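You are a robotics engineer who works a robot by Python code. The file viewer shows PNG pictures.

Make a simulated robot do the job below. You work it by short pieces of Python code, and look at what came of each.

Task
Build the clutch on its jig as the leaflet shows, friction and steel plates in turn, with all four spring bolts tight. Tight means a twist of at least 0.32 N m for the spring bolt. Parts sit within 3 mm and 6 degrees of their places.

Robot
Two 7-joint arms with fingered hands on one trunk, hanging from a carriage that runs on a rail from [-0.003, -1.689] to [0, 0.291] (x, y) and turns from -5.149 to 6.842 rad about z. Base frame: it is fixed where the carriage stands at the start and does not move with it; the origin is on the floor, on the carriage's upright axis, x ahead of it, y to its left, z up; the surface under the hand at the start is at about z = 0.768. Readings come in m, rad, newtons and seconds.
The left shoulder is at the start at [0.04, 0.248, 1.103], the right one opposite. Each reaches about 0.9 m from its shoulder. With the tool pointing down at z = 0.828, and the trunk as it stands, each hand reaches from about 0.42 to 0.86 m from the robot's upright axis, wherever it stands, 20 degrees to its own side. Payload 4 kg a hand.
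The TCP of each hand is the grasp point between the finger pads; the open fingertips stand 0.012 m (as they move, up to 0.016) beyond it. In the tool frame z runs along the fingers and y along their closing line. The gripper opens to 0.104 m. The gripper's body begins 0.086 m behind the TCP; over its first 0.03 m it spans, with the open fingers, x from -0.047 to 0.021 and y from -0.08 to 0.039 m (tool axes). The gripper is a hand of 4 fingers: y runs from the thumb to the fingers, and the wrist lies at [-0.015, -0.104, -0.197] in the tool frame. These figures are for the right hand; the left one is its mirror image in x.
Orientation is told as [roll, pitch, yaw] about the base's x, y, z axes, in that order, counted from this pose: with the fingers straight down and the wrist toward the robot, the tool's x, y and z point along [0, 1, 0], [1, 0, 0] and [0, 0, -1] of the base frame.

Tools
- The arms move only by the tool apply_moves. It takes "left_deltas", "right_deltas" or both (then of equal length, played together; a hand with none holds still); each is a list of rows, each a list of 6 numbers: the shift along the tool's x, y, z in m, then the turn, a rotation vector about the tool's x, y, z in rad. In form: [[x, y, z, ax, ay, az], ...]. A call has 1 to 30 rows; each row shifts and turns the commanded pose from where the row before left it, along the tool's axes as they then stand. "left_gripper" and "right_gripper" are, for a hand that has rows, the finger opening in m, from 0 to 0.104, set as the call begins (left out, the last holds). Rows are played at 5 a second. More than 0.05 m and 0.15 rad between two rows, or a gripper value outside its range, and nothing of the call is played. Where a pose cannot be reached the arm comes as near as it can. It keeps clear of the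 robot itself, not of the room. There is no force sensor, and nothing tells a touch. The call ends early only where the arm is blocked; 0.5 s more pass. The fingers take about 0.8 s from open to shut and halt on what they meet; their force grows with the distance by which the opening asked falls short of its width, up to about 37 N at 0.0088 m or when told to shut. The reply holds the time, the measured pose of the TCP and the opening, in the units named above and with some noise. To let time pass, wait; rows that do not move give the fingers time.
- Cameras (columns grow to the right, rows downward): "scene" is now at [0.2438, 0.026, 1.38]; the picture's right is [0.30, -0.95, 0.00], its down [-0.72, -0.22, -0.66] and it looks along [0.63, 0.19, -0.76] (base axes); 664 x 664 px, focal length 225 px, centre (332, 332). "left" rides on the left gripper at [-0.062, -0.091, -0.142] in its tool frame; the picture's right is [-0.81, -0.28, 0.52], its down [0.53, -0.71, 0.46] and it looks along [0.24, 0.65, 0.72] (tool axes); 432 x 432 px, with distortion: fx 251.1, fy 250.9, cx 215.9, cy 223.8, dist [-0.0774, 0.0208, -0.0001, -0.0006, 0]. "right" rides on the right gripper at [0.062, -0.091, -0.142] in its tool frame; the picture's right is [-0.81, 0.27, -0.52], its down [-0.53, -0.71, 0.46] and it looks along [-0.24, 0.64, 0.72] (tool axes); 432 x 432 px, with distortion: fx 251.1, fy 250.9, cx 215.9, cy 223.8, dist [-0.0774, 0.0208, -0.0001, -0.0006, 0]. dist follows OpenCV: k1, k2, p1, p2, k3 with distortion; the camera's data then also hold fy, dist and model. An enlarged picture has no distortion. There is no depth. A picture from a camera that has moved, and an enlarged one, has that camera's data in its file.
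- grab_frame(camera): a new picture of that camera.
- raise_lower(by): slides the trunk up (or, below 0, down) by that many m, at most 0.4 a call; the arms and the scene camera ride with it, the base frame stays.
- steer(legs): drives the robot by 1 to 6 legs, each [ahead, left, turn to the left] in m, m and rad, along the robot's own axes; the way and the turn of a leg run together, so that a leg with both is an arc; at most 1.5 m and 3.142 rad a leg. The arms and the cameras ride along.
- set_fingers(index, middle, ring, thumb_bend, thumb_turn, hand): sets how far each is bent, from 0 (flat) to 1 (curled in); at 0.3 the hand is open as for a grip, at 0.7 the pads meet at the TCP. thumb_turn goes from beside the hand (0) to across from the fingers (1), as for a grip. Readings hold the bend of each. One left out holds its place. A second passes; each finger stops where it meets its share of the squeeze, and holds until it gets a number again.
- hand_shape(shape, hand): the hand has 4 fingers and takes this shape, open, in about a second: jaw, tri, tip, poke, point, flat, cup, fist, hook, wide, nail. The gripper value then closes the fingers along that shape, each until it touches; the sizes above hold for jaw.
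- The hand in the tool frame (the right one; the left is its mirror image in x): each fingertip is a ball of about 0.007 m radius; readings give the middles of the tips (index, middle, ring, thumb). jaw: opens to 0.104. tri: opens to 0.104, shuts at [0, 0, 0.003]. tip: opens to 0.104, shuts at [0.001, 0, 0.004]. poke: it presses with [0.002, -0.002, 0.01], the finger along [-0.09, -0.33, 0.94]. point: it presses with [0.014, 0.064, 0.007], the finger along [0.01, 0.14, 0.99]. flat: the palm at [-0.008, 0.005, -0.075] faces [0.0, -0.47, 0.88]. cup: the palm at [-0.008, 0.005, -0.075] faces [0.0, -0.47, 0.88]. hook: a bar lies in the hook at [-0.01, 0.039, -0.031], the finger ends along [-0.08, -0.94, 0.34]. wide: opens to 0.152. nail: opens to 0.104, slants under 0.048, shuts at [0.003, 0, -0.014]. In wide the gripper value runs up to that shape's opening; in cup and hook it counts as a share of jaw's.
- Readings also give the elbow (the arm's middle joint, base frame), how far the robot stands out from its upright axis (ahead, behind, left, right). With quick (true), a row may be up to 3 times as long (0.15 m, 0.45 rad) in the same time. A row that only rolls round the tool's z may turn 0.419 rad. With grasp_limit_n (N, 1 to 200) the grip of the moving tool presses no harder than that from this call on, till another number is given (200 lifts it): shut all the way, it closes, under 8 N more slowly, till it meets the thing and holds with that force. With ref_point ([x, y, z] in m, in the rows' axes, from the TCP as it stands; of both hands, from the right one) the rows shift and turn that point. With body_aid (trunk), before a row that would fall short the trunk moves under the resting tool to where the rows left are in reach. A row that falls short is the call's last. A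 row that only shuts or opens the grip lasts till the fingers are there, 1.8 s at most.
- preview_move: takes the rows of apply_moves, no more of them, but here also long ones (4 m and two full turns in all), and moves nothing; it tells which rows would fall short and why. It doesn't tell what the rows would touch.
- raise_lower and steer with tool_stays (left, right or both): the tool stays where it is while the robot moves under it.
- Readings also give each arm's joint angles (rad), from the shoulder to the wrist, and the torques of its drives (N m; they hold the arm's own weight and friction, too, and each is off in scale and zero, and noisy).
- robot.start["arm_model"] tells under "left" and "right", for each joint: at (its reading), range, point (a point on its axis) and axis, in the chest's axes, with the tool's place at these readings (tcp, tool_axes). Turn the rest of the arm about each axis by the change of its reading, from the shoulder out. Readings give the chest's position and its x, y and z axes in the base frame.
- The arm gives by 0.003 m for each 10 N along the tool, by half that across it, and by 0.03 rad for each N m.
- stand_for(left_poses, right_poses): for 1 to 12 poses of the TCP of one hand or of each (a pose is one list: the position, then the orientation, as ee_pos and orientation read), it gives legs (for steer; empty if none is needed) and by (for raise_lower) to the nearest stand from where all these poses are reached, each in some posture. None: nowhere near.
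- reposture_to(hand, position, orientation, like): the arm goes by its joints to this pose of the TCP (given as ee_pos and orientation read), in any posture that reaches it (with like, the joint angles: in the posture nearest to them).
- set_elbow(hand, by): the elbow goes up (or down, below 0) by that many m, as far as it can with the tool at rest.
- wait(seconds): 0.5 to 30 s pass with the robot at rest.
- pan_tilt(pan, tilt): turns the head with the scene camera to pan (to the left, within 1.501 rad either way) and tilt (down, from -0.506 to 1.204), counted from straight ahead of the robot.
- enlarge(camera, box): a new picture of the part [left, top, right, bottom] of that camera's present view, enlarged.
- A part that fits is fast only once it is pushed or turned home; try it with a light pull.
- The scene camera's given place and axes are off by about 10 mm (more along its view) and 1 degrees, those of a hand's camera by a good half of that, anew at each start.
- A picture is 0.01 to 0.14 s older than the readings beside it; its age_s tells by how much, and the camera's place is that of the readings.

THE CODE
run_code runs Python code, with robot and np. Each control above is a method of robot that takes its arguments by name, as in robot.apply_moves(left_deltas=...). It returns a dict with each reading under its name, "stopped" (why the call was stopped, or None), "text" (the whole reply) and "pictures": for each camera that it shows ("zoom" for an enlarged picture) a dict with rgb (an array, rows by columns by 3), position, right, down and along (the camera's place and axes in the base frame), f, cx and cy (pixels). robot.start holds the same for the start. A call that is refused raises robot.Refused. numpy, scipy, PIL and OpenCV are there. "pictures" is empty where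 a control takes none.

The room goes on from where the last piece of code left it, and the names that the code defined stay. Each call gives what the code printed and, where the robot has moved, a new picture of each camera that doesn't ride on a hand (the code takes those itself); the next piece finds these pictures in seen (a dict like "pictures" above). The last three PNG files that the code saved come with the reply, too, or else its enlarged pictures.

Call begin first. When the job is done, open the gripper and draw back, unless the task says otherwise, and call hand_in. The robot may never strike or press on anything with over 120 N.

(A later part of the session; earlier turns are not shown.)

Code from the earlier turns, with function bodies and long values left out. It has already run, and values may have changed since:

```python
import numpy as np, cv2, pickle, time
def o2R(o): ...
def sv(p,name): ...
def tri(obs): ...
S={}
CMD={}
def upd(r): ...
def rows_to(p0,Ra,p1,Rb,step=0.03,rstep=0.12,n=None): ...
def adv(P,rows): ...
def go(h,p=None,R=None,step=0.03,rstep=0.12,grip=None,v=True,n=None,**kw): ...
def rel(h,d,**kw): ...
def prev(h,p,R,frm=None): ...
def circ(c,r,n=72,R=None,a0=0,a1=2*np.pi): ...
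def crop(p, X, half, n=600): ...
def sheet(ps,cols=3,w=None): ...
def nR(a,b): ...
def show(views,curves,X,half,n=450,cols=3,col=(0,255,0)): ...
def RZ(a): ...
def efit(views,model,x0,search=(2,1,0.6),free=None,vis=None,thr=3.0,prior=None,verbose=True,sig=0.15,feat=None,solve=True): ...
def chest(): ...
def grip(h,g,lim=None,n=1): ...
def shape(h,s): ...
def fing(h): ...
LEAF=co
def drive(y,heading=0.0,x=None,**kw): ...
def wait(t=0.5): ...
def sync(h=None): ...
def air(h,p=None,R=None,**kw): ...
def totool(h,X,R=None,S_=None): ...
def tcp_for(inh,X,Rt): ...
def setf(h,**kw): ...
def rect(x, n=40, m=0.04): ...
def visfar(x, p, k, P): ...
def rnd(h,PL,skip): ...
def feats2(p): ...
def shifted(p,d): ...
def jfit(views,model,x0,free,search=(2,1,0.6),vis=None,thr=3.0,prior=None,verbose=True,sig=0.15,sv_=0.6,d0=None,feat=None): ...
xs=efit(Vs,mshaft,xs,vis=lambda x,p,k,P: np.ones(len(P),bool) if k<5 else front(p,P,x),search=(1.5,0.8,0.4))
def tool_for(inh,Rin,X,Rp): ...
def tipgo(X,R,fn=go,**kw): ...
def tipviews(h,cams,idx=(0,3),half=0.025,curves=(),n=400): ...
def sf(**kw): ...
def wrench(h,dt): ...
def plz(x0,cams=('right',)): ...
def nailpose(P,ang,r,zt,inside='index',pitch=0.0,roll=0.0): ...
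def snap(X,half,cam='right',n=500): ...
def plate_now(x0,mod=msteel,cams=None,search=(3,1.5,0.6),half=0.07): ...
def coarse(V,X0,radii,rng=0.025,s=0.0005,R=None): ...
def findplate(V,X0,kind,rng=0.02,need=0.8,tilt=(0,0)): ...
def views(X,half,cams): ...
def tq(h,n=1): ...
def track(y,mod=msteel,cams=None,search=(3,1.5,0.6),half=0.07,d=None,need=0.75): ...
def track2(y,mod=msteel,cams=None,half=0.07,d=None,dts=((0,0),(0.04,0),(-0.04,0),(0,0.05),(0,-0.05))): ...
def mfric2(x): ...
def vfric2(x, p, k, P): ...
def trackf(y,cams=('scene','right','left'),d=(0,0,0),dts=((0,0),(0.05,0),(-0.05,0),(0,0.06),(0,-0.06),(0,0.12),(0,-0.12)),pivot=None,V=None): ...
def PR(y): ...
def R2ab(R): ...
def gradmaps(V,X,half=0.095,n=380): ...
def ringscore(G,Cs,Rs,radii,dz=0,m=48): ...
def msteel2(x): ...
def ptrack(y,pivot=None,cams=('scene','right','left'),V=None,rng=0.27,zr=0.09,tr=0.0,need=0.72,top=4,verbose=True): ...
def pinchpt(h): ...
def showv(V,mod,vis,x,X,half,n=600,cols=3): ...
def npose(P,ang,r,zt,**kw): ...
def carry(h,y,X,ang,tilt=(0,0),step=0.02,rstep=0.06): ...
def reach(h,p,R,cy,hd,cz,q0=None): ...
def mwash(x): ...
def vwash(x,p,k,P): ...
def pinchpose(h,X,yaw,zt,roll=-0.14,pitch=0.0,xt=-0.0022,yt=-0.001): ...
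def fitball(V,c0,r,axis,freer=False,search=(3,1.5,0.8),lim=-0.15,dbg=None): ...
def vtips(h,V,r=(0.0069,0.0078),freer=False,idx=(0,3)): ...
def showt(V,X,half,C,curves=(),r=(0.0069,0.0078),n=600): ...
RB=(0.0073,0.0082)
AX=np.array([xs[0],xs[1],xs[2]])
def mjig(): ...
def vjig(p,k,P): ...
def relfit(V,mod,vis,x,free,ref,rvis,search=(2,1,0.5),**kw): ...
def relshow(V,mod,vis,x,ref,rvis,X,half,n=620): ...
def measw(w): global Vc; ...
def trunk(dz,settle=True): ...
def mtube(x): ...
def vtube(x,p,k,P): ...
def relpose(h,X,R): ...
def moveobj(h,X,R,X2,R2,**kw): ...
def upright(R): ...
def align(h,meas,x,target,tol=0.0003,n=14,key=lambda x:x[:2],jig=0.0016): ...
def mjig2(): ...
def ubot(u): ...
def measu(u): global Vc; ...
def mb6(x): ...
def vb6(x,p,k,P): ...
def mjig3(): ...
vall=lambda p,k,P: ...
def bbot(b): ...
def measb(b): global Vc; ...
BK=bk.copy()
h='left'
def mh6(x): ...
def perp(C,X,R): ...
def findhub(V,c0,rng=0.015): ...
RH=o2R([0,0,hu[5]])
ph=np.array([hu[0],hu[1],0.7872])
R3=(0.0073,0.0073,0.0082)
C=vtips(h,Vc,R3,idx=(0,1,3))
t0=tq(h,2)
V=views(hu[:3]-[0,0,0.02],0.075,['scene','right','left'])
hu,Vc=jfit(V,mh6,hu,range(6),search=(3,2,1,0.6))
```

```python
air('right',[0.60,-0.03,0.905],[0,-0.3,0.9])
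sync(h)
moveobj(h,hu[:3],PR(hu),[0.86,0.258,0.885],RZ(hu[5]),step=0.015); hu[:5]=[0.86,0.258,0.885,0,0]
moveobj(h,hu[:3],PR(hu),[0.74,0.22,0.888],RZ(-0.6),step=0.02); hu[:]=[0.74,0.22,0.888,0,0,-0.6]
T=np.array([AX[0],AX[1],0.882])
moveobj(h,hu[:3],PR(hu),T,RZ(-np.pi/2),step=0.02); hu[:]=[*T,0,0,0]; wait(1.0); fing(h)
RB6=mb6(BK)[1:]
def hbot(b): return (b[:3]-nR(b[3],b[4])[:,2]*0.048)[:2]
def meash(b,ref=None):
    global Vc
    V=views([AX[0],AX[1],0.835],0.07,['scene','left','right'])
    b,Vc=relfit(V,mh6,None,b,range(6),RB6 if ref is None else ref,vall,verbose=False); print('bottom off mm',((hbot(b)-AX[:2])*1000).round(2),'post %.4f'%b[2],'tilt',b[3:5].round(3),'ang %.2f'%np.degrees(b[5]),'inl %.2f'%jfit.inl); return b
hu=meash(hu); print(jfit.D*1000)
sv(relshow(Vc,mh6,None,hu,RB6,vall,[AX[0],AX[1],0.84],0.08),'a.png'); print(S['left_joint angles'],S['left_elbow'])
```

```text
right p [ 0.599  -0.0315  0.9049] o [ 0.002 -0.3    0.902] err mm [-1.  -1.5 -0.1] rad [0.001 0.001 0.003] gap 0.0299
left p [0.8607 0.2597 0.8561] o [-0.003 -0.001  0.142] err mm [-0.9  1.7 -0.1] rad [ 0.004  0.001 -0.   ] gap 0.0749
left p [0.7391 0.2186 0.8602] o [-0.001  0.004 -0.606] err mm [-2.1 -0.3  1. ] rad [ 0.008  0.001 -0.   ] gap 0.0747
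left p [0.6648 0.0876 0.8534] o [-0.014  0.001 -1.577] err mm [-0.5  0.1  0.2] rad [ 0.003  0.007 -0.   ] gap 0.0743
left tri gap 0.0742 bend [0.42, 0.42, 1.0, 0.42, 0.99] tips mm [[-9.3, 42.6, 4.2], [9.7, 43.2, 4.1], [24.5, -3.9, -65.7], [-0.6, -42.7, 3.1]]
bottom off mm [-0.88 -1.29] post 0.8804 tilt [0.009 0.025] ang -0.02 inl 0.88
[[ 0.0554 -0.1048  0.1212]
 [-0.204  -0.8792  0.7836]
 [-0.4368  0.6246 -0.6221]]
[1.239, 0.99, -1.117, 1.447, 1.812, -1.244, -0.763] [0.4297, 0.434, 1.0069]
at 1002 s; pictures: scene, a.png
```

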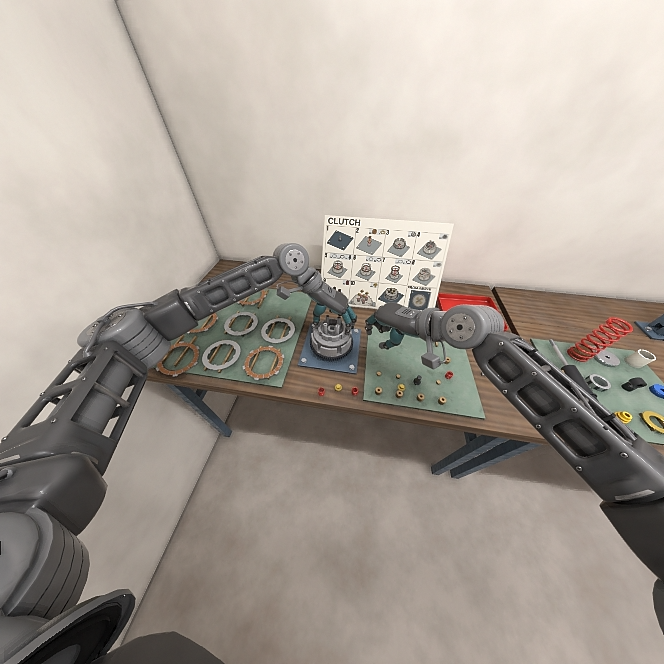

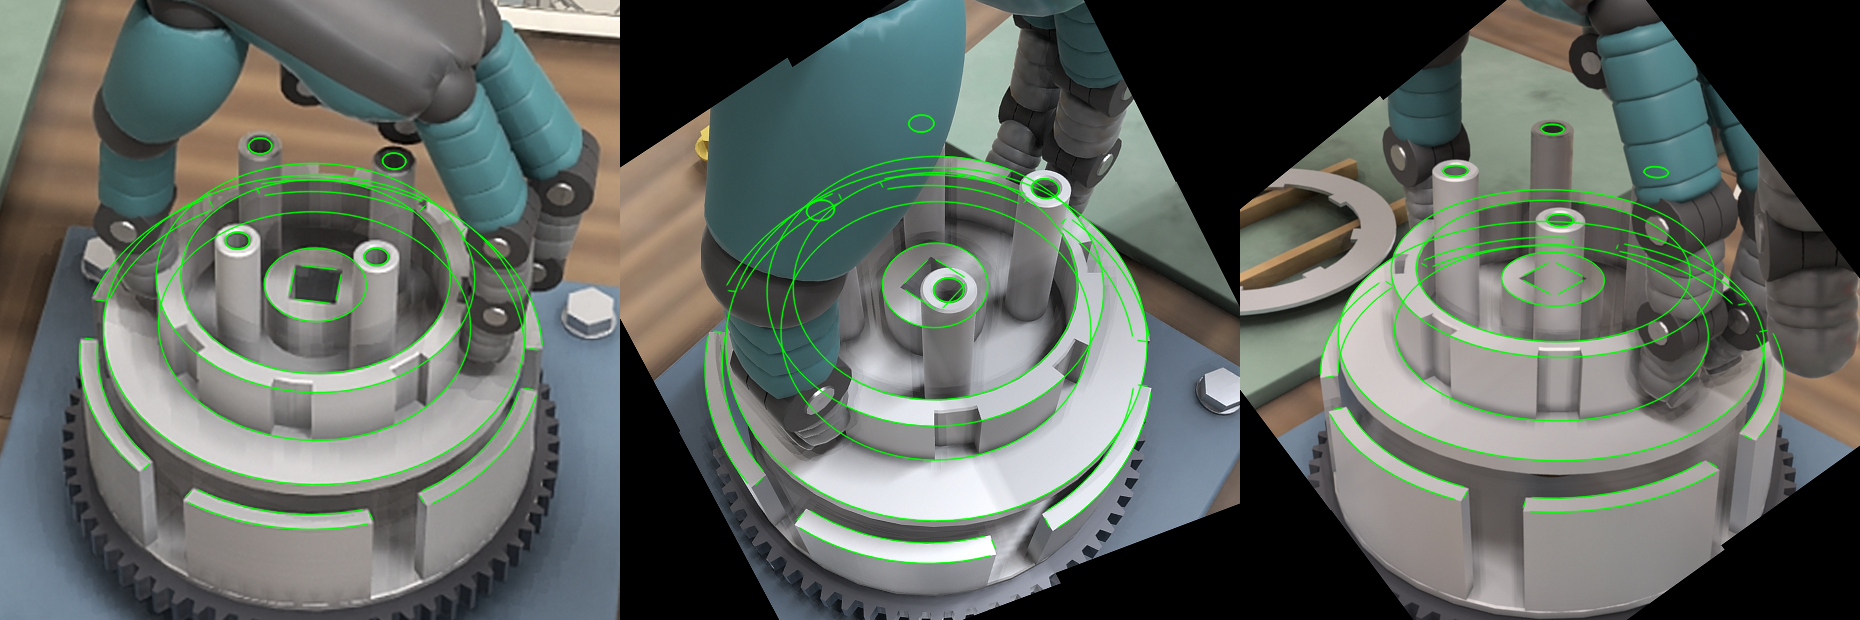

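```python
T=np.array([AX[0],AX[1],0.8785])
moveobj(h,hu[:3],PR(hu),T,RZ(xs[4])); wait(); hu[:]=[*T,0,0,0]; hu=meash(hu)
if np.abs(hu[3:5]).max()>0.008 or abs(hu[5])>0.007:
    moveobj(h,hu[:3],PR(hu),T+[0,0,0.0015],RZ(xs[4])); wait(); hu[:]=[*T,0,0,0]; hu[2]+=0.0015; hu=meash(hu)
hu=align(h,meash,hu,AX,tol=0.00025,key=hbot,jig=0.0015)
t0=tq(h,2)
for z in(0.872,0.8665):
    dz=z-hu[2]; trunk(dz); hu[2]+=dz; hu=meash(hu); F=wrench(h,tq(h,1)-t0)[:3]; print(F)
    if F[2]>1.5: break
sv(relshow(Vc,mh6,None,hu,RB6,vall,[AX[0],AX[1],0.835],0.075),'a.png')
```

```text
left p [0.6661 0.0891 0.8513] o [ 0.016 -0.007 -1.575] err mm [0.4 0.1 0.1] rad [0.003 0.002 0.003] gap 0.0742
bottom off mm [-0.12 -0.4 ] post 0.8783 tilt [-0.    -0.003] ang 0.06 inl 0.87
bottom off mm [0.29 0.94] post 0.8801 tilt [-0.001 -0.003] ang 0.05 inl 0.87
bottom off mm [-0.06  0.85] post 0.8788 tilt [-0.    -0.002] ang 0.05 inl 0.87
bottom off mm [-0.08 -0.1 ] post 0.8801 tilt [-0.001 -0.003] ang -0.01 inl 0.88
aligned after 3 e mm [-0.08 -0.1 ]
bottom off mm [0.11 0.  ] post 0.8722 tilt [-0.001 -0.003] ang 0.07 inl 0.88
[-0.2703  0.3998  0.4388]
bottom off mm [-0.07 -0.2 ] post 0.8667 tilt [-0.001 -0.001] ang -0.31 inl 0.88
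[-0.1462 -0.3011 -0.3576]
at 1011 s; pictures: scene, a.png
```

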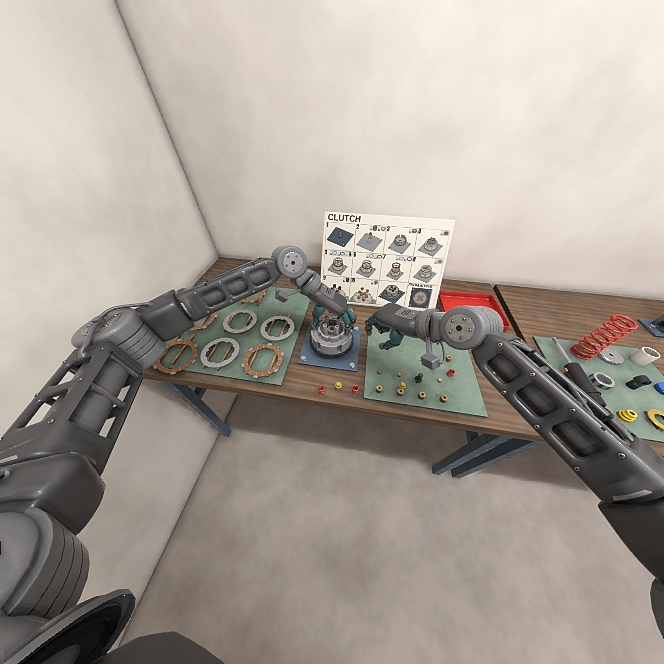

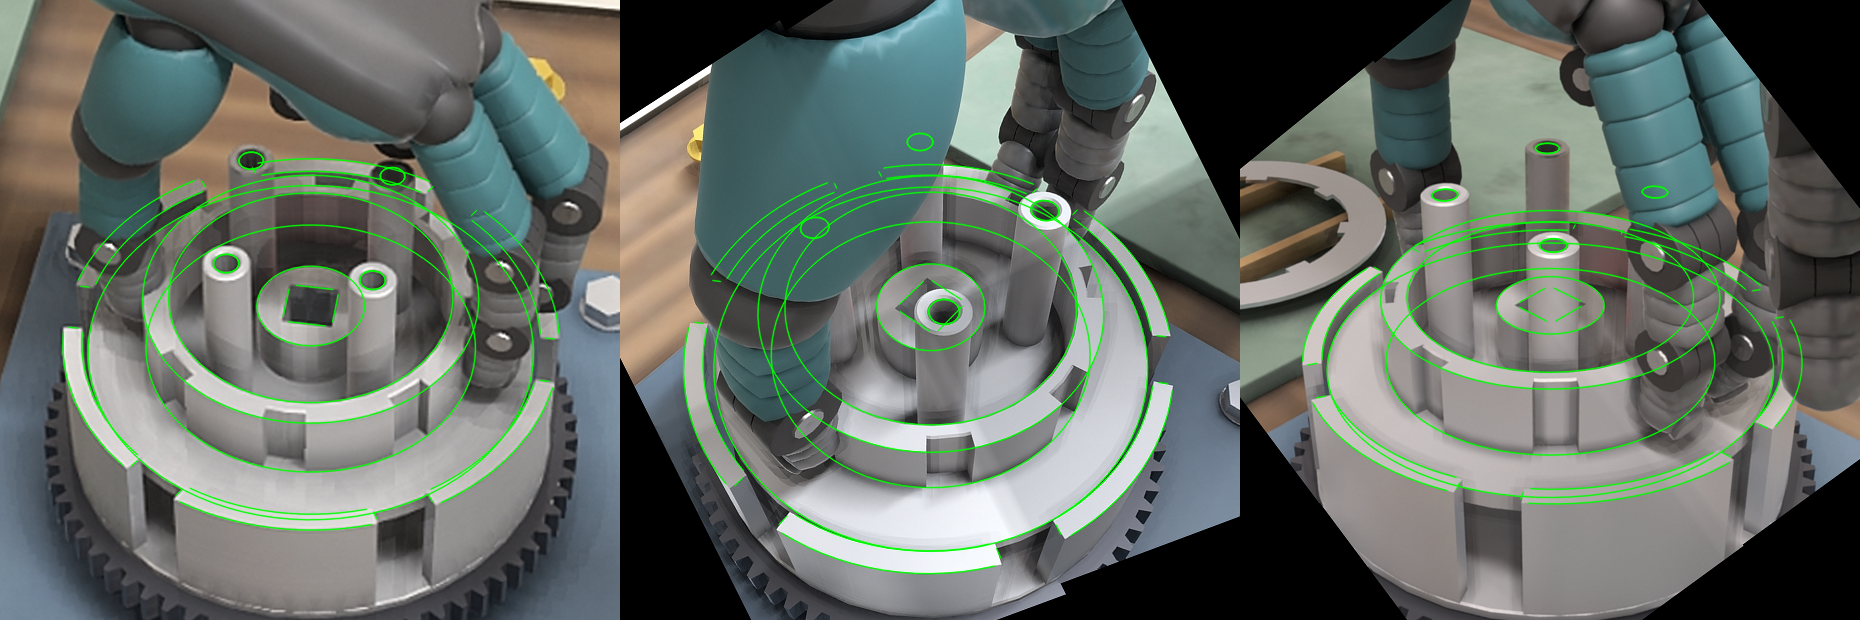

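```python
for dz in(-0.003,-0.002,-0.002,-0.003):
    trunk(dz); hu[2]+=dz; hu=meash(hu); F=wrench(h,tq(h,2)-t0)[:3]; print(F)
    if F[2]>2.5: break
sv(relshow(Vc,mh6,None,hu,RB6,vall,[AX[0],AX[1],0.835],0.075),'a.png'); fing(h)
```

```text
bottom off mm [-0.01 -0.09] post 0.8638 tilt [-0.001  0.   ] ang -0.17 inl 0.87
[-0.3503  0.1164  0.0902]
bottom off mm [-0.26 -0.01] post 0.8615 tilt [-0.001 -0.001] ang 0.01 inl 0.87
[0.0026 0.4112 0.3034]
bottom off mm [-0.27 -0.05] post 0.8598 tilt [-0.002 -0.003] ang -0.08 inl 0.88
[-0.0171 -0.0637  0.3296]
bottom off mm [-0.07  0.18] post 0.8568 tilt [-0.001  0.003] ang -0.15 inl 0.87
[-0.3547  0.2114 -0.2245]
left tri gap 0.0735 bend [0.42, 0.42, 1.0, 0.42, 0.99] tips mm [[-9.3, 42.6, 4.2], [9.7, 43.2, 4.1], [24.5, -3.9, -65.7], [-1.1, -42.7, 2.9]]
at 1020 s; pictures: scene, a.png
```

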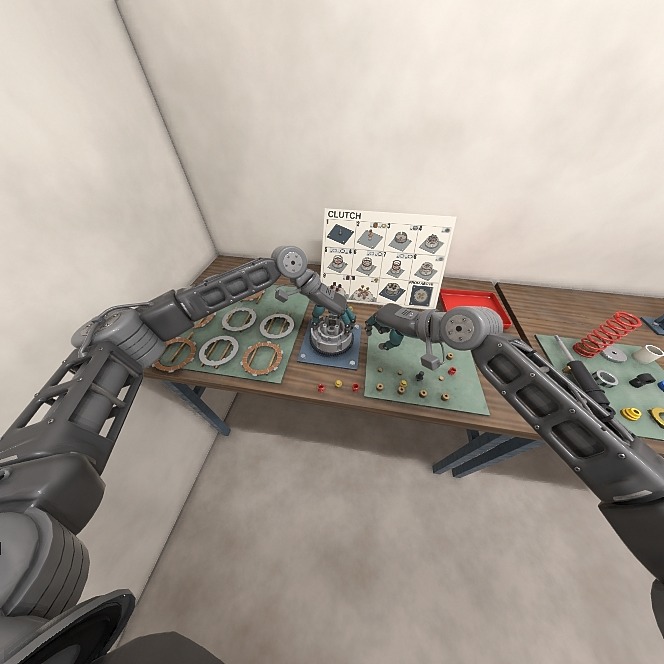

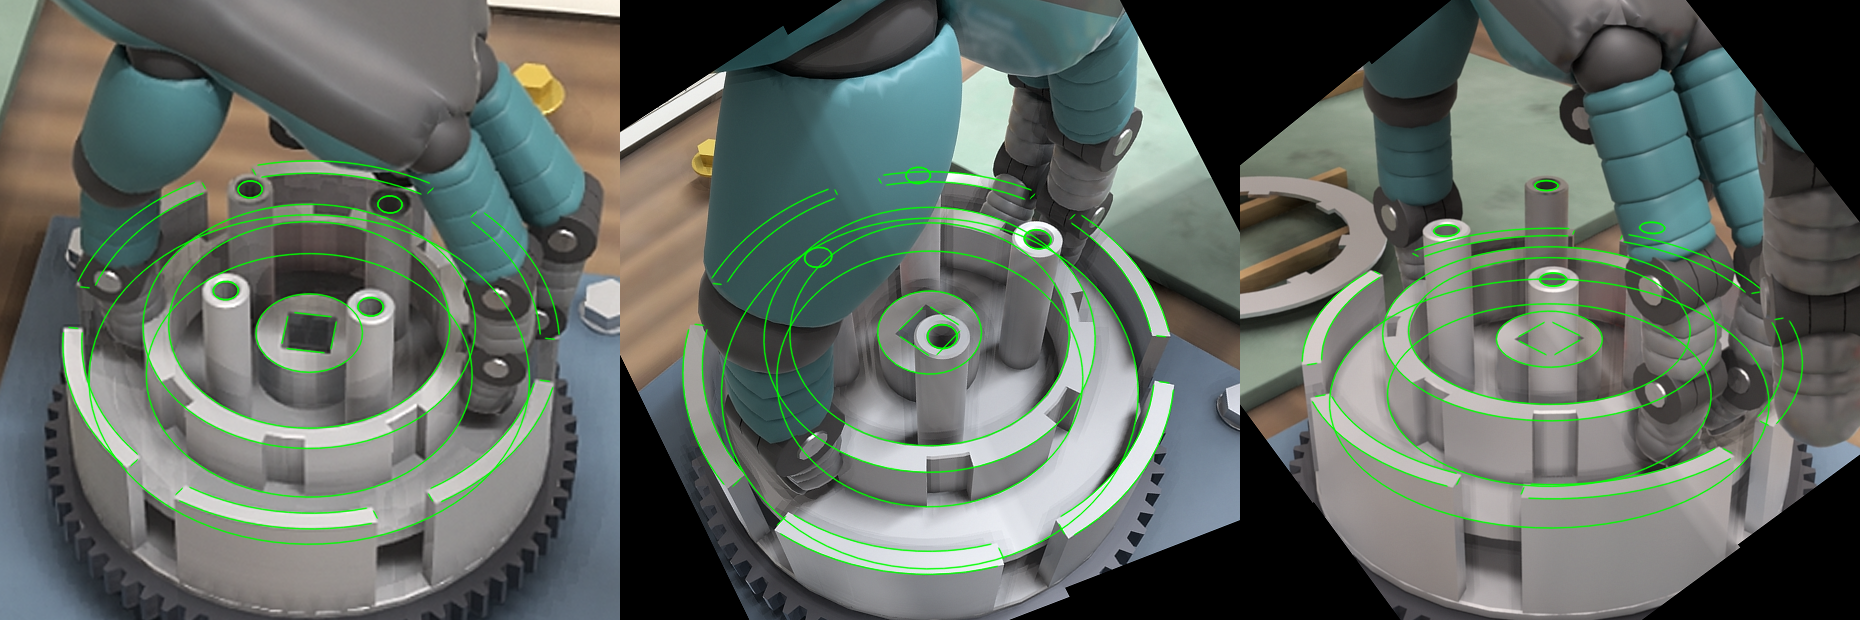

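```python
trunk(-0.004); print(wrench(h,tq(h,2)-t0)[:3])
grip(h,0.084,200); wait(); fing(h); print(wrench(h,tq(h,1)-t0)[:3])
trunk(0.015); grip(h,0.095,200); trunk(0.03); sync()
air(h,[0.61,0.21,0.90],[0,-0.3,-0.9]); air('right',[0.61,-0.02,0.90],[0,-0.3,0.9]); wait()
hu[:]=[AX[0],AX[1],0.8452,0,0,0]; hu=meash(hu)
V=views([AX[0],AX[1],0.825],0.075,['scene','left','right'])
n6=len(mh6(hu))
x12,Vc=jfit(V,lambda z:mh6(z[:6])+mb6(z[6:])[1:],np.r_[hu,BK],range(12),search=(1.5,0.6))
sv(show(Vc,[],[AX[0],AX[1],0.82],0.075,640),'a.png'); print(S['chest position'])
```

```text
[-0.2417  0.262   0.2671]
left tri gap 0.0821 bend [0.39, 0.38, 1.0, 0.38, 0.99] tips mm [[-10.2, 47.7, 3.4], [9.1, 48.0, 4.6], [24.5, -3.9, -65.7], [-0.9, -47.4, 2.5]]
[-0.7566  2.8762  3.339 ]
left p [0.6099 0.2098 0.8993] o [-0.001 -0.3   -0.902] err mm [-0.1 -0.2 -0.7] rad [-0.001  0.001 -0.002] gap 0.0941
right p [ 0.6095 -0.0203  0.9012] o [ 0.004 -0.3    0.902] err mm [-0.5 -0.3  1.2] rad [0.002 0.003 0.003] gap 0.0302
bottom off mm [0.46 0.42] post 0.8456 tilt [-0.  0.] ang -0.06 inl 0.85
jfit [ 0.6653  0.089   0.8455 -0.0001  0.0006 -0.0015  0.6654  0.0883  0.8259  0.      0.0017  0.5351] n [749, 648, 639] med 0.070 inl 0.89 D [[0.0, 0.0, 0.0], [-0.4, -0.0, 0.1], [0.3, -0.1, -0.2]]
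[-0.0006, 0.0819, 1.0736]
at 1031 s; pictures: scene, a.png
```

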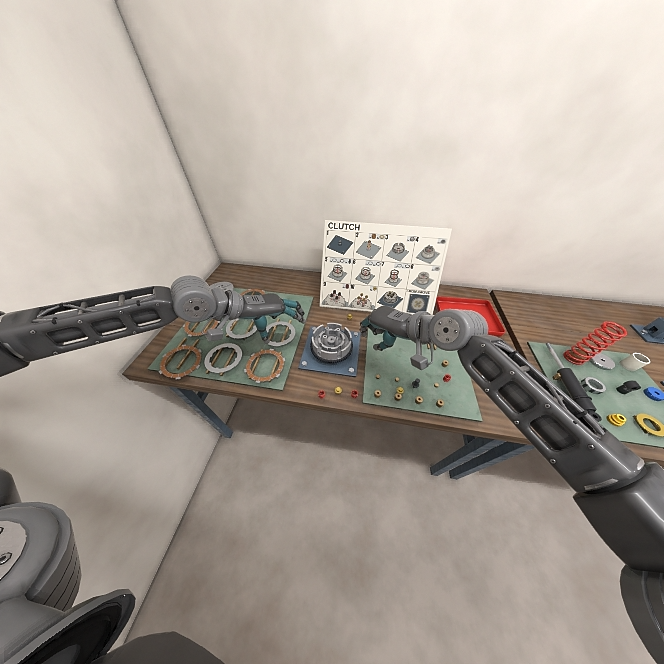

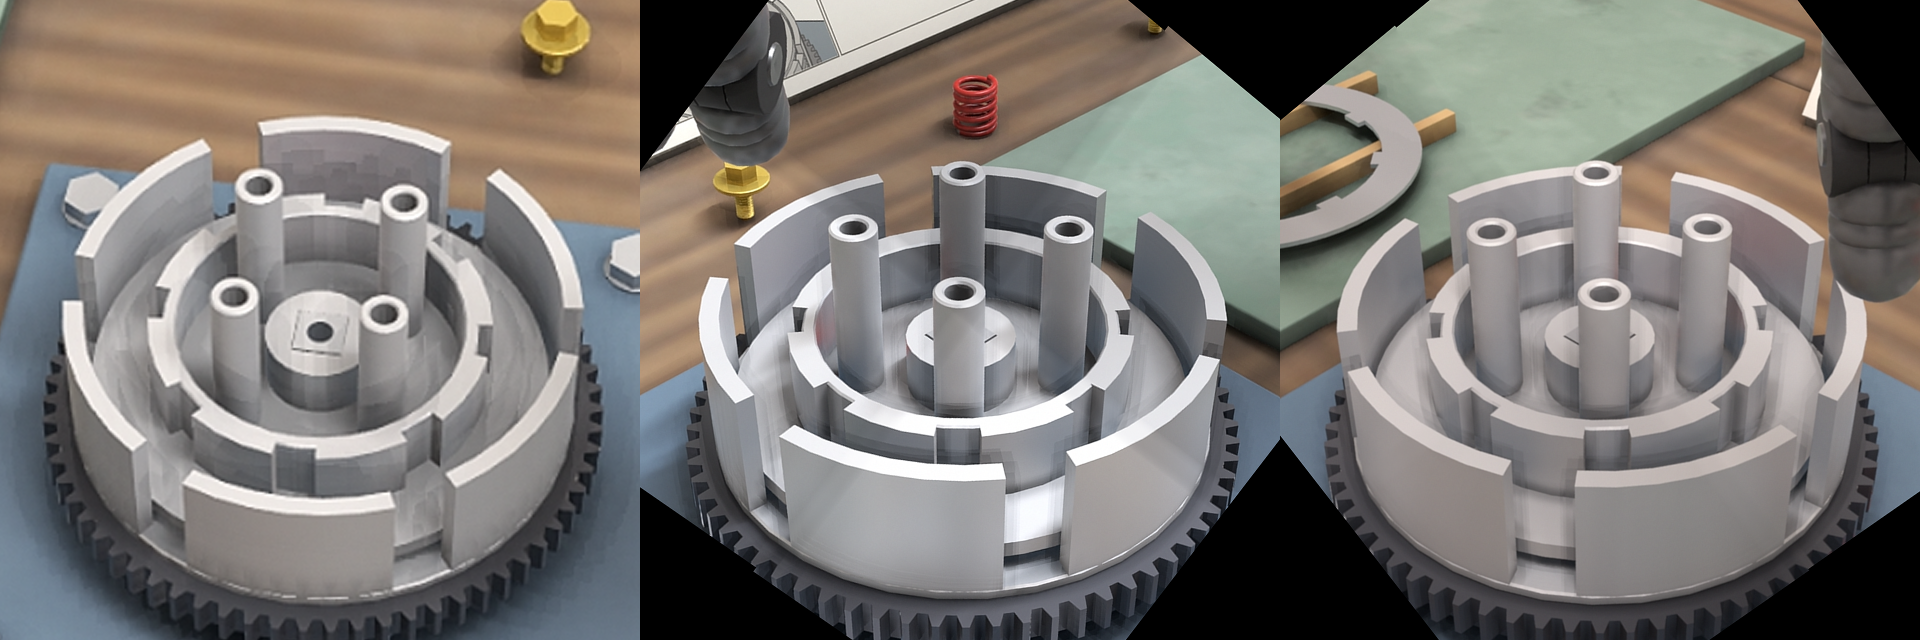

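```python
HU=x12[:6].copy(); BK=x12[6:].copy()
drive(chest()[0][1],0.0,tool_stays='both'); upd(robot.pan_tilt(pan=0.0,tilt=0.85))
shape('left','tip'); grip('left',0.03,200)
h='right'
PU=np.array([0.572,-0.165,0.79])
air(h,[0.575,-0.165,0.86],[0,0,1.2]); air(h,[0.575,-0.165,0.835],[0,0,1.2])
print(prev('left',[0.53,-0.04,0.86],[0,-0.55,-1.1]))
air('left',[0.55,0.05,0.90],[0,-0.55,-1.1]); air('left',[0.53,-0.04,0.86],[0,-0.55,-1.1]); wait()
V=views(PU,0.04,['scene','left','right'])
sv(sheet([crop(v,PU,0.045,640) for v in V]),'a.png')
L=LEAF if not isinstance(LEAF,(list,tuple)) else LEAF[0]
print(type(LEAF), getattr(L,'shape',None))
```

```text
chest [-0.0005, 0.0803, 1.0781] hd 0.001 elbows [0.2525, 0.5666, 1.0074] [0.2682, -0.3993, 1.0757]
right p [ 0.5748 -0.1643  0.8604] o [-0.002 -0.004  1.198] err mm [-0.2  0.7  0.4] rad [ 0.003 -0.003 -0.002] gap 0.0302
right p [ 0.5758 -0.1646  0.8356] o [-0.004  0.006  1.201] err mm [0.8 0.4 0.6] rad [-0.007 -0.002  0.001] gap 0.0302
every row is in reach
left fingertips at the last pose, as now bent (base frame): [[0.539, -0.058, 0.869], [0.524, -0.012, 0.9], [0.535, 0.004, 0.905], [0.521, -0.024, 0.847]]
left p [0.5492 0.0496 0.9025] o [-0.004 -0.55  -1.102] err mm [-0.8 -0.4  2.5] rad [-0.002  0.003 -0.004] gap 0.0314
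left p [ 0.5298 -0.0403  0.8591] o [ 0.005 -0.551 -1.098] err mm [-0.2 -0.3 -0.9] rad [ 0.001 -0.004  0.005] gap 0.0314
<class 'numpy.ndarray'> (3,)
at 1045 s; pictures: scene, a.png
```

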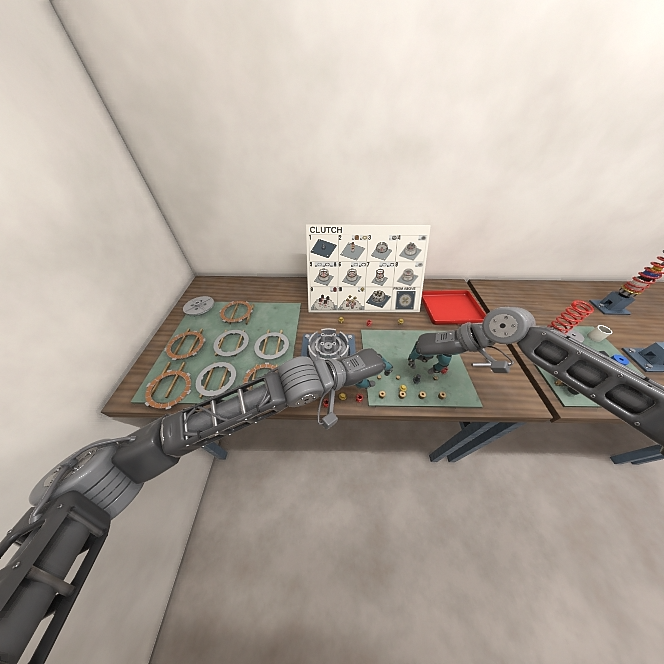

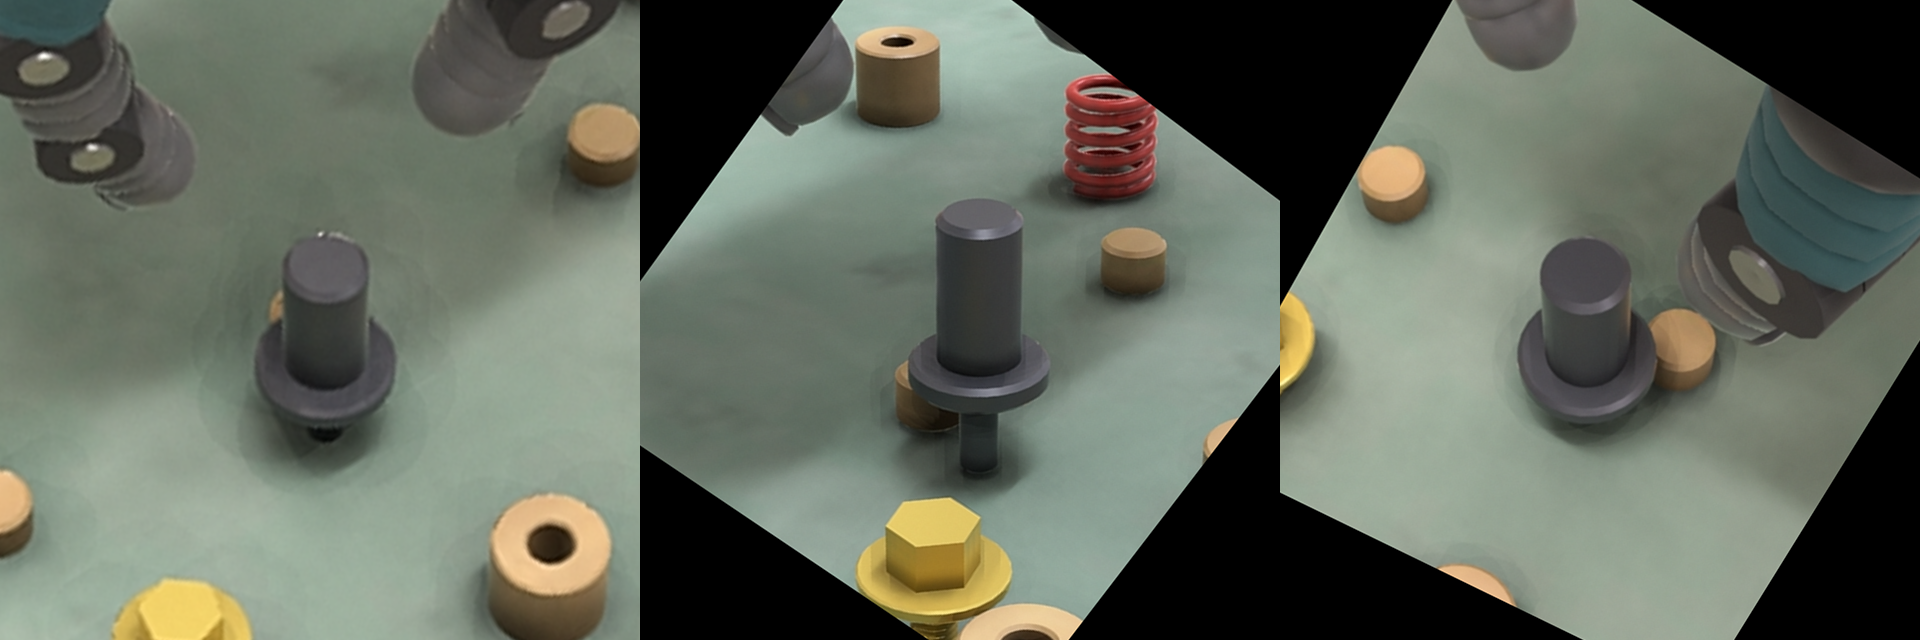

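```python
code='''
def mpush(x): # cx cy ztop a b rs rf hf tf rp hp
    R=nR(x[3],x[4]); c=np.array(x[:3]); d=R[:,2]
    return [circ(c-d*0.0009,x[5],40,R),circ(c-d*x[7],x[5],40,R),circ(c-d*(x[7]+0.0005),x[6],60,R),circ(c-d*(x[7]+x[8]-0.0005),x[6],60,R),circ(c,x[5]-0.0009,40,R),circ(c-d*(x[10]-0.0003),x[9],24,R)]
def vpush(x,p,k,P):
    R=nR(x[3],x[4]); Q=(P-np.array(x[:3]))@R; v=(p['position']-P)@R; n=Q*[1,1,0]; n/=np.linalg.norm(n,axis=1,keepdims=True); vv=v*[1,1,0]; vv/=np.linalg.norm(vv,axis=1,keepdims=True)
    s=(n*vv).sum(1)
    if k==0: return (s<0.0)&(s>-0.6)
    if k==2: return (s<0.0)&(s>-0.75)
    if k==4: return s<-0.6
    if k==5: return (s>0)&(np.abs(v[:,2])/np.linalg.norm(v[:,:2],axis=1)<1.3)
    return s>0.0
'''
open('lib24.py','w').write(code); exec(code)
Q=[crop(v,PU,0.045,640) for v in V]
top=tri([(Q[0],np.array([326,264.])),(Q[1],np.array([979-640,214.])),(Q[2],np.array([1585-1280,270.]))]); print(top)
pu=np.array([*top[0],0,0,0.006,0.010,0.022,0.003,0.00275,0.040])
pu,Vc=jfit(V,mpush,pu,[0,1,2,5,6,7,8,9,10],search=(2,1.2,0.6),vis=vpush)
sv(showv(Vc,mpush,vpush,pu,pu[:3]-[0,0,0.02],0.03),'a.png'); print(pu)
```

```text
(array([ 0.5689, -0.1645,  0.8072]), array([0.6068, 0.4923, 0.2766]))
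jfit [ 0.569  -0.1642  0.8073  0.0059  0.0099  0.0222  0.0014  0.0028  0.0411] n [87, 98, 85] med 0.055 inl 0.87 D [[-0.1, -0.3, 0.0], [0.6, 0.6, -0.2], [0.0, 0.5, 0.1]]
[ 0.569  -0.1642  0.8073  0.      0.      0.0059  0.0099  0.0222  0.0014  0.0028  0.0411]
at 1045 s; pictures: a.png
```

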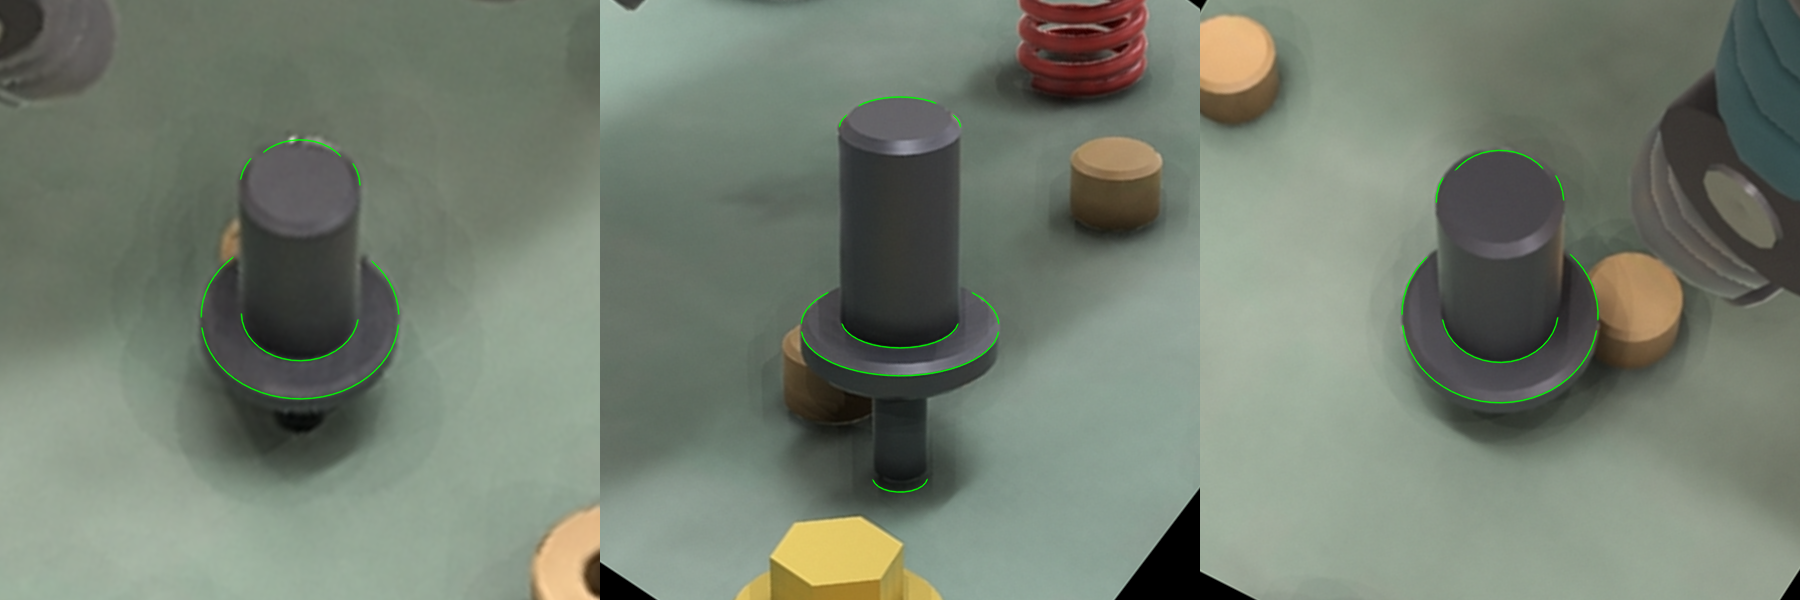

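```python
pu[8]=0.004; pu[10]=0.0393
pu,Vc=jfit(V,mpush,pu,[0,1,2,7,8,10],search=(0.8,0.5),vis=vpush)
RP=o2R([0,0,1.35])
grip(h,0.022,200)
air(h,pu[:3]+[0,0,0.016],RP); wait()
def centre_tips(h,meas,RP,tolx=0.5,toly=0.6,n=8,bias=(0,0),half=0.035):
    global Vc
    B=[]
    for it in range(n):
        X,Vc=meas()
        import io,contextlib
        with contextlib.redirect_stdout(io.StringIO()): C=vtips(h,Vc,RB)
        u=(C[0]-C[1]); u[2]=0; u/=np.linalg.norm(u); w=np.array([-u[1],u[0],0]); w*=np.sign(w@RP[:,0])
        m=(C[0]+C[1])/2+u*0.00045-X; e=np.array([m@w-bias[0],m@u-bias[1]]); print('off mm',(e*1000).round(2),'dz',((C[:,2]-X[2])*1000).round(1),'yaw %.3f'%np.arctan2(u[1],u[0]))
        if (abs(e[0])*1000<tolx and abs(e[1])*1000<toly) or it==n-1: break
        B.append(CMD[h][0]-w*e[0]-u*e[1]); t=np.mean(B,0); t[2]=CMD[h][0][2]+0.0015*(-1)**it
        go(h,t,None,v=False); wait()
    return C,X
def measp0():
    global pu
    V=views(pu[:3],0.035,['scene','left','right'])
    pu,Vc=jfit(V,mpush,pu,[0,1],search=(1.5,0.6),vis=vpush,verbose=False); return pu[:3].copy(),Vc
C,X=centre_tips(h,measp0,RP)
sv(showt(Vc,pu[:3],0.035,C,[],RB),'a.png'); fing(h)
```

```text
jfit [ 0.5692 -0.1642  0.8072  0.0222  0.0038  0.0397] n [84, 97, 86] med 0.056 inl 0.93 D [[-0.1, -0.3, 0.0], [0.6, 0.6, -0.3], [0.0, 0.4, 0.1]]
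right p [ 0.5697 -0.163   0.8229] o [0.    0.003 1.356] err mm [ 0.5  1.2 -0.3] rad [-0.003  0.001  0.006] gap 0.0212
off mm [-0.41 -0.04] dz [12.5 12.9] yaw 1.380
right tip gap 0.0212 bend [0.61, 0.93, 0.95, 0.62, 1.0] tips mm [[-0.1, 17.1, 5.0], [-9.0, -4.2, -47.4], [-24.5, -7.4, -54.2], [-0.3, -19.4, 3.6]]
at 1047 s; pictures: scene, a.png
```

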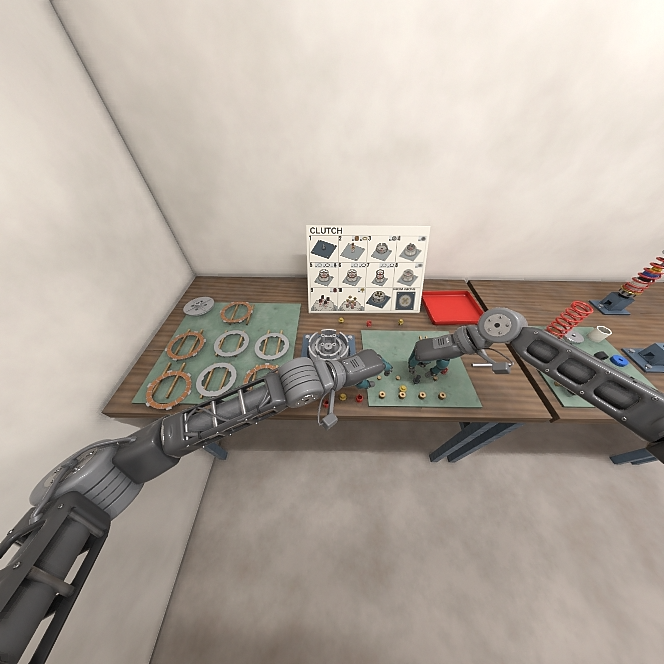

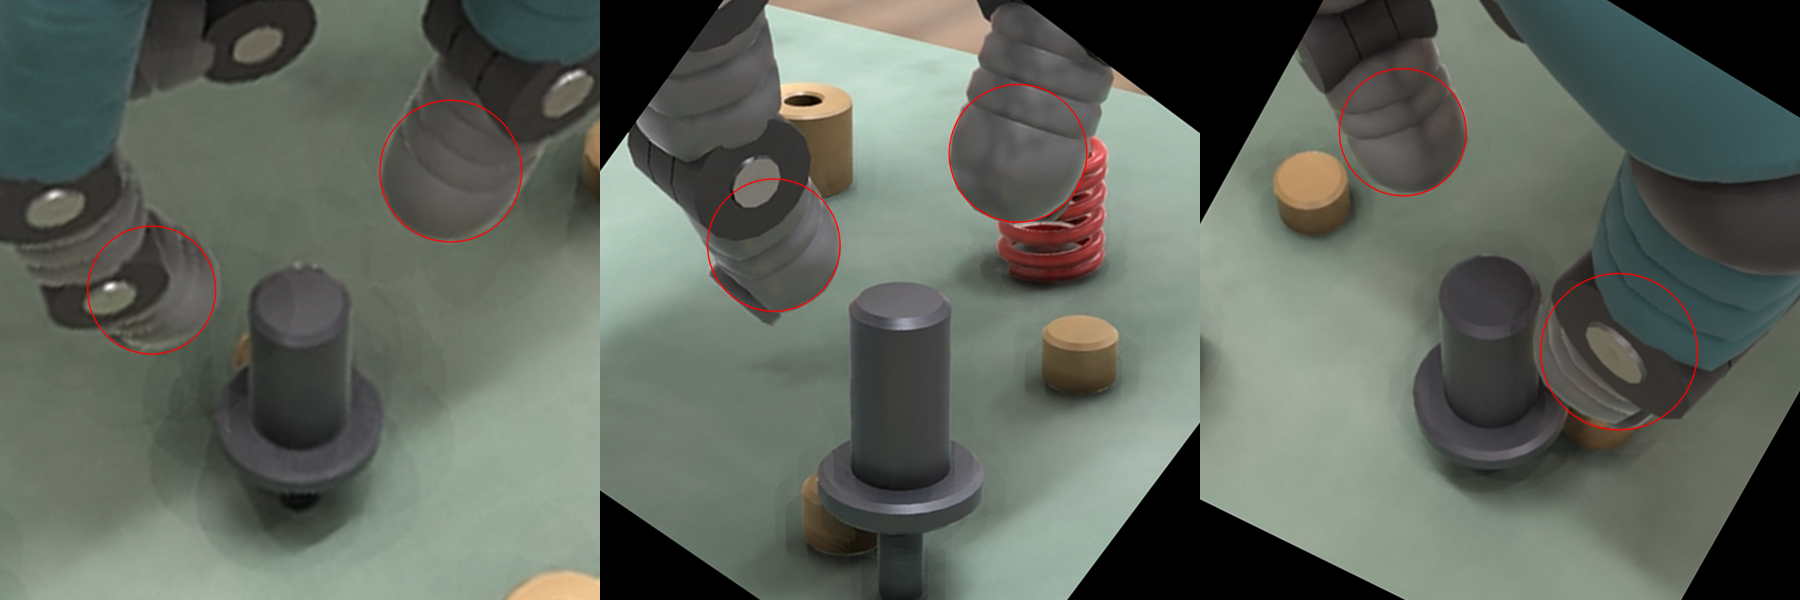

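```python
trunk(-0.0205)
grip(h,0.0,4); wait(1.5); fing(h)
V=views(pu[:3]-[0,0,0.012],0.035,['scene','left','right'])
p1,Vc=jfit(V,mpush,pu,range(5),search=(2,1.2,0.6),vis=vpush); im1=showv(Vc,mpush,vpush,p1,pu[:3]-[0,0,0.012],0.035,500)
if S['right_finger_gap']>0.004:
    trunk(0.008); wait(2); fing(h); p1[2]+=0.008
V=views(pu[:3]-[0,0,0.006],0.035,['scene','left','right'])
p1,Vc=jfit(V,mpush,p1,range(5),search=(2,1.2,0.6),vis=vpush)
sv(np.vstack([im1,showv(Vc,mpush,vpush,p1,pu[:3]-[0,0,0.006],0.035,500)]),'a.png')
```

```text
right tip gap 0.0098 bend [0.67, 0.98, 1.0, 0.66, 1.0] tips mm [[1.1, 11.2, 3.3], [-9.8, -3.3, -55.2], [-24.8, -6.1, -62.5], [0.0, -12.2, 2.9]]
jfit [ 0.5676 -0.1651  0.8081 -0.0028 -0.0205] n [74, 91, 73] med 0.097 inl 0.79 D [[-0.0, 0.1, -0.0], [-0.3, -0.3, 0.1], [0.4, -0.0, 0.0]]
right tip gap 0.0087 bend [0.67, 0.98, 1.0, 0.67, 1.0] tips mm [[1.1, 11.2, 3.3], [-9.8, -3.3, -55.2], [-24.8, -6.1, -62.5], [-0.2, -11.9, 2.8]]
jfit [ 0.5669 -0.1649  0.8167  0.0138 -0.0217] n [81, 99, 74] med 0.099 inl 0.83 D [[0.0, 0.1, -0.0], [-0.7, -0.4, -0.0], [0.6, -0.1, 0.1]]
at 1055 s; pictures: scene, a.png
```

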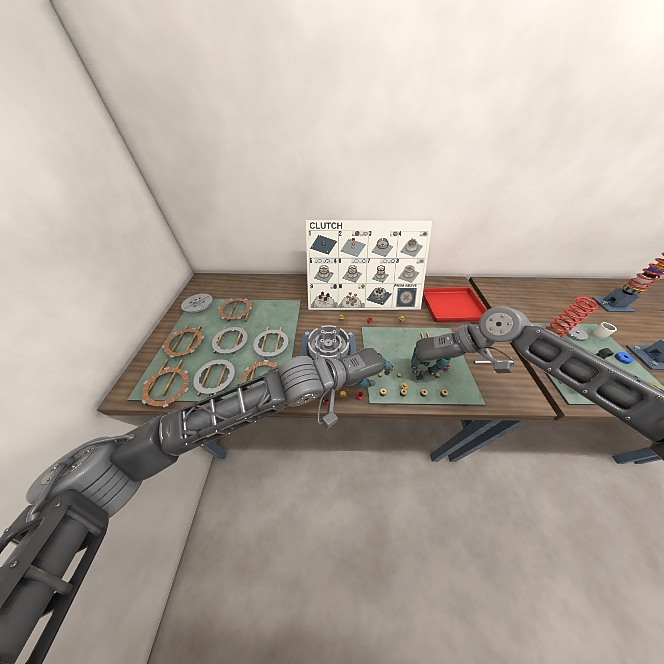

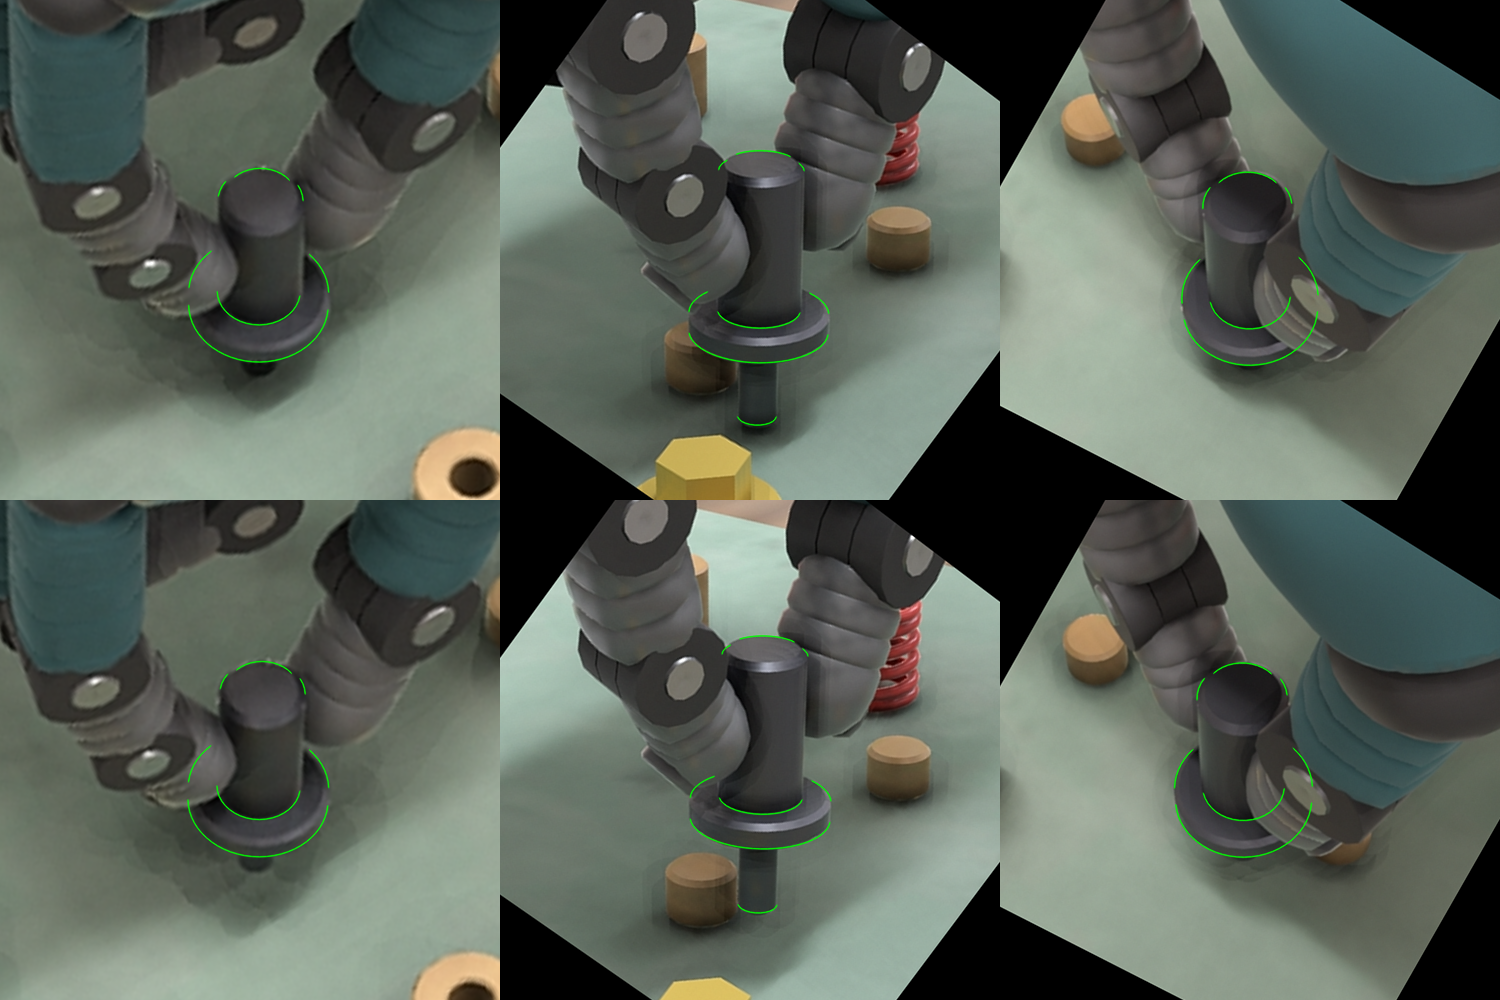

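```python
code='''
def go2(pl,Rl,pr,Rr,step=0.03,rstep=0.12):
    Rl=Rl if np.ndim(Rl)==2 else o2R(Rl); Rr=Rr if np.ndim(Rr)==2 else o2R(Rr)
    for k,p_,R_ in(('left',pl,Rl),('right',pr,Rr)):
        t=prev(k,p_,R_)
        if not t.startswith('every'): raise RuntimeError(k+t)
    n=max(len(rows_to(*CMD['left'],np.array(pl,float),Rl,step,rstep)),len(rows_to(*CMD['right'],np.array(pr,float),Rr,step,rstep)))
    a=rows_to(*CMD['left'],np.array(pl,float),Rl,n=n); b=rows_to(*CMD['right'],np.array(pr,float),Rr,n=n)
    r=upd(robot.apply_moves(left_deltas=a,right_deltas=b)); CMD['left']=adv(CMD['left'],a); CMD['right']=adv(CMD['right'],b)
    if r['stopped']: print('STOPPED',r['stopped']); sync()
def objpose(h,X,R,X2,R2):
    a,B=relpose(h,X,R); Rt=R2@B.T; return np.array(X2)-Rt@a,Rt
'''
open('lib25.py','w').write(code); exec(code)
sync()
T=np.array([AX[0],AX[1],0.893])
pr,Rr=objpose(h,p1[:3],nR(p1[3],p1[4]),T,RZ(np.pi/2-1.356))
go2([0.58,0.10,0.91],[0,-0.4,-1.2],CMD[h][0]+[0.02,0.02,0.06],CMD[h][1],step=0.04)
go2([0.655,0.225,0.90],[0,-0.3,-1.35],pr,Rr,step=0.035)
p2=p1.copy(); p2[:5]=[*T,0,0]; p2[2]-=0.028
rel(h,[0,0,-0.028],step=0.014); wait(); fing(h)
def mhref():
    C=mh6(HU); return [C[i] for i in(1,3,5,7,9,10,12)]+[circ(AX,xs[5],30)]
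HREF=mhref()
def pbot(x): return (x[:3]-nR(x[3],x[4])[:,2]*x[10])[:2]
def measp(x,search=(2,1,0.5)):
    global Vc
    V=views([AX[0],AX[1],0.838],0.044,['scene','left','right'])
    x,Vc=relfit(V,mpush,vpush,x,range(5),HREF,vall,verbose=False,search=search); print('pin off mm',((pbot(x)-AX[:2])*1000).round(2),'z %.1f'%((x[2]-x[10]-AX[2])*1000),'tilt',x[3:5].round(3),'inl %.2f'%jfit.inl); return x
p2=measp(p2,(3,2,1,0.5))
sv(relshow(Vc,mpush,vpush,p2,HREF,vall,[AX[0],AX[1],0.838],0.045),'a.png')
```

```text
right p [0.6678 0.0904 0.8593] o [0.021 0.016 1.568] err mm [ 0.4  0.6 -0.5] rad [ 0.007  0.003 -0.001] gap 0.0087
right tip gap 0.0087 bend [0.67, 0.98, 1.0, 0.67, 1.0] tips mm [[1.1, 11.2, 3.3], [-9.8, -3.3, -55.2], [-24.8, -6.1, -62.5], [-0.2, -11.9, 2.8]]
pin off mm [0.73 0.36] z 10.2 tilt [0.004 0.005] inl 0.87
at 1061 s; pictures: scene, a.png
```

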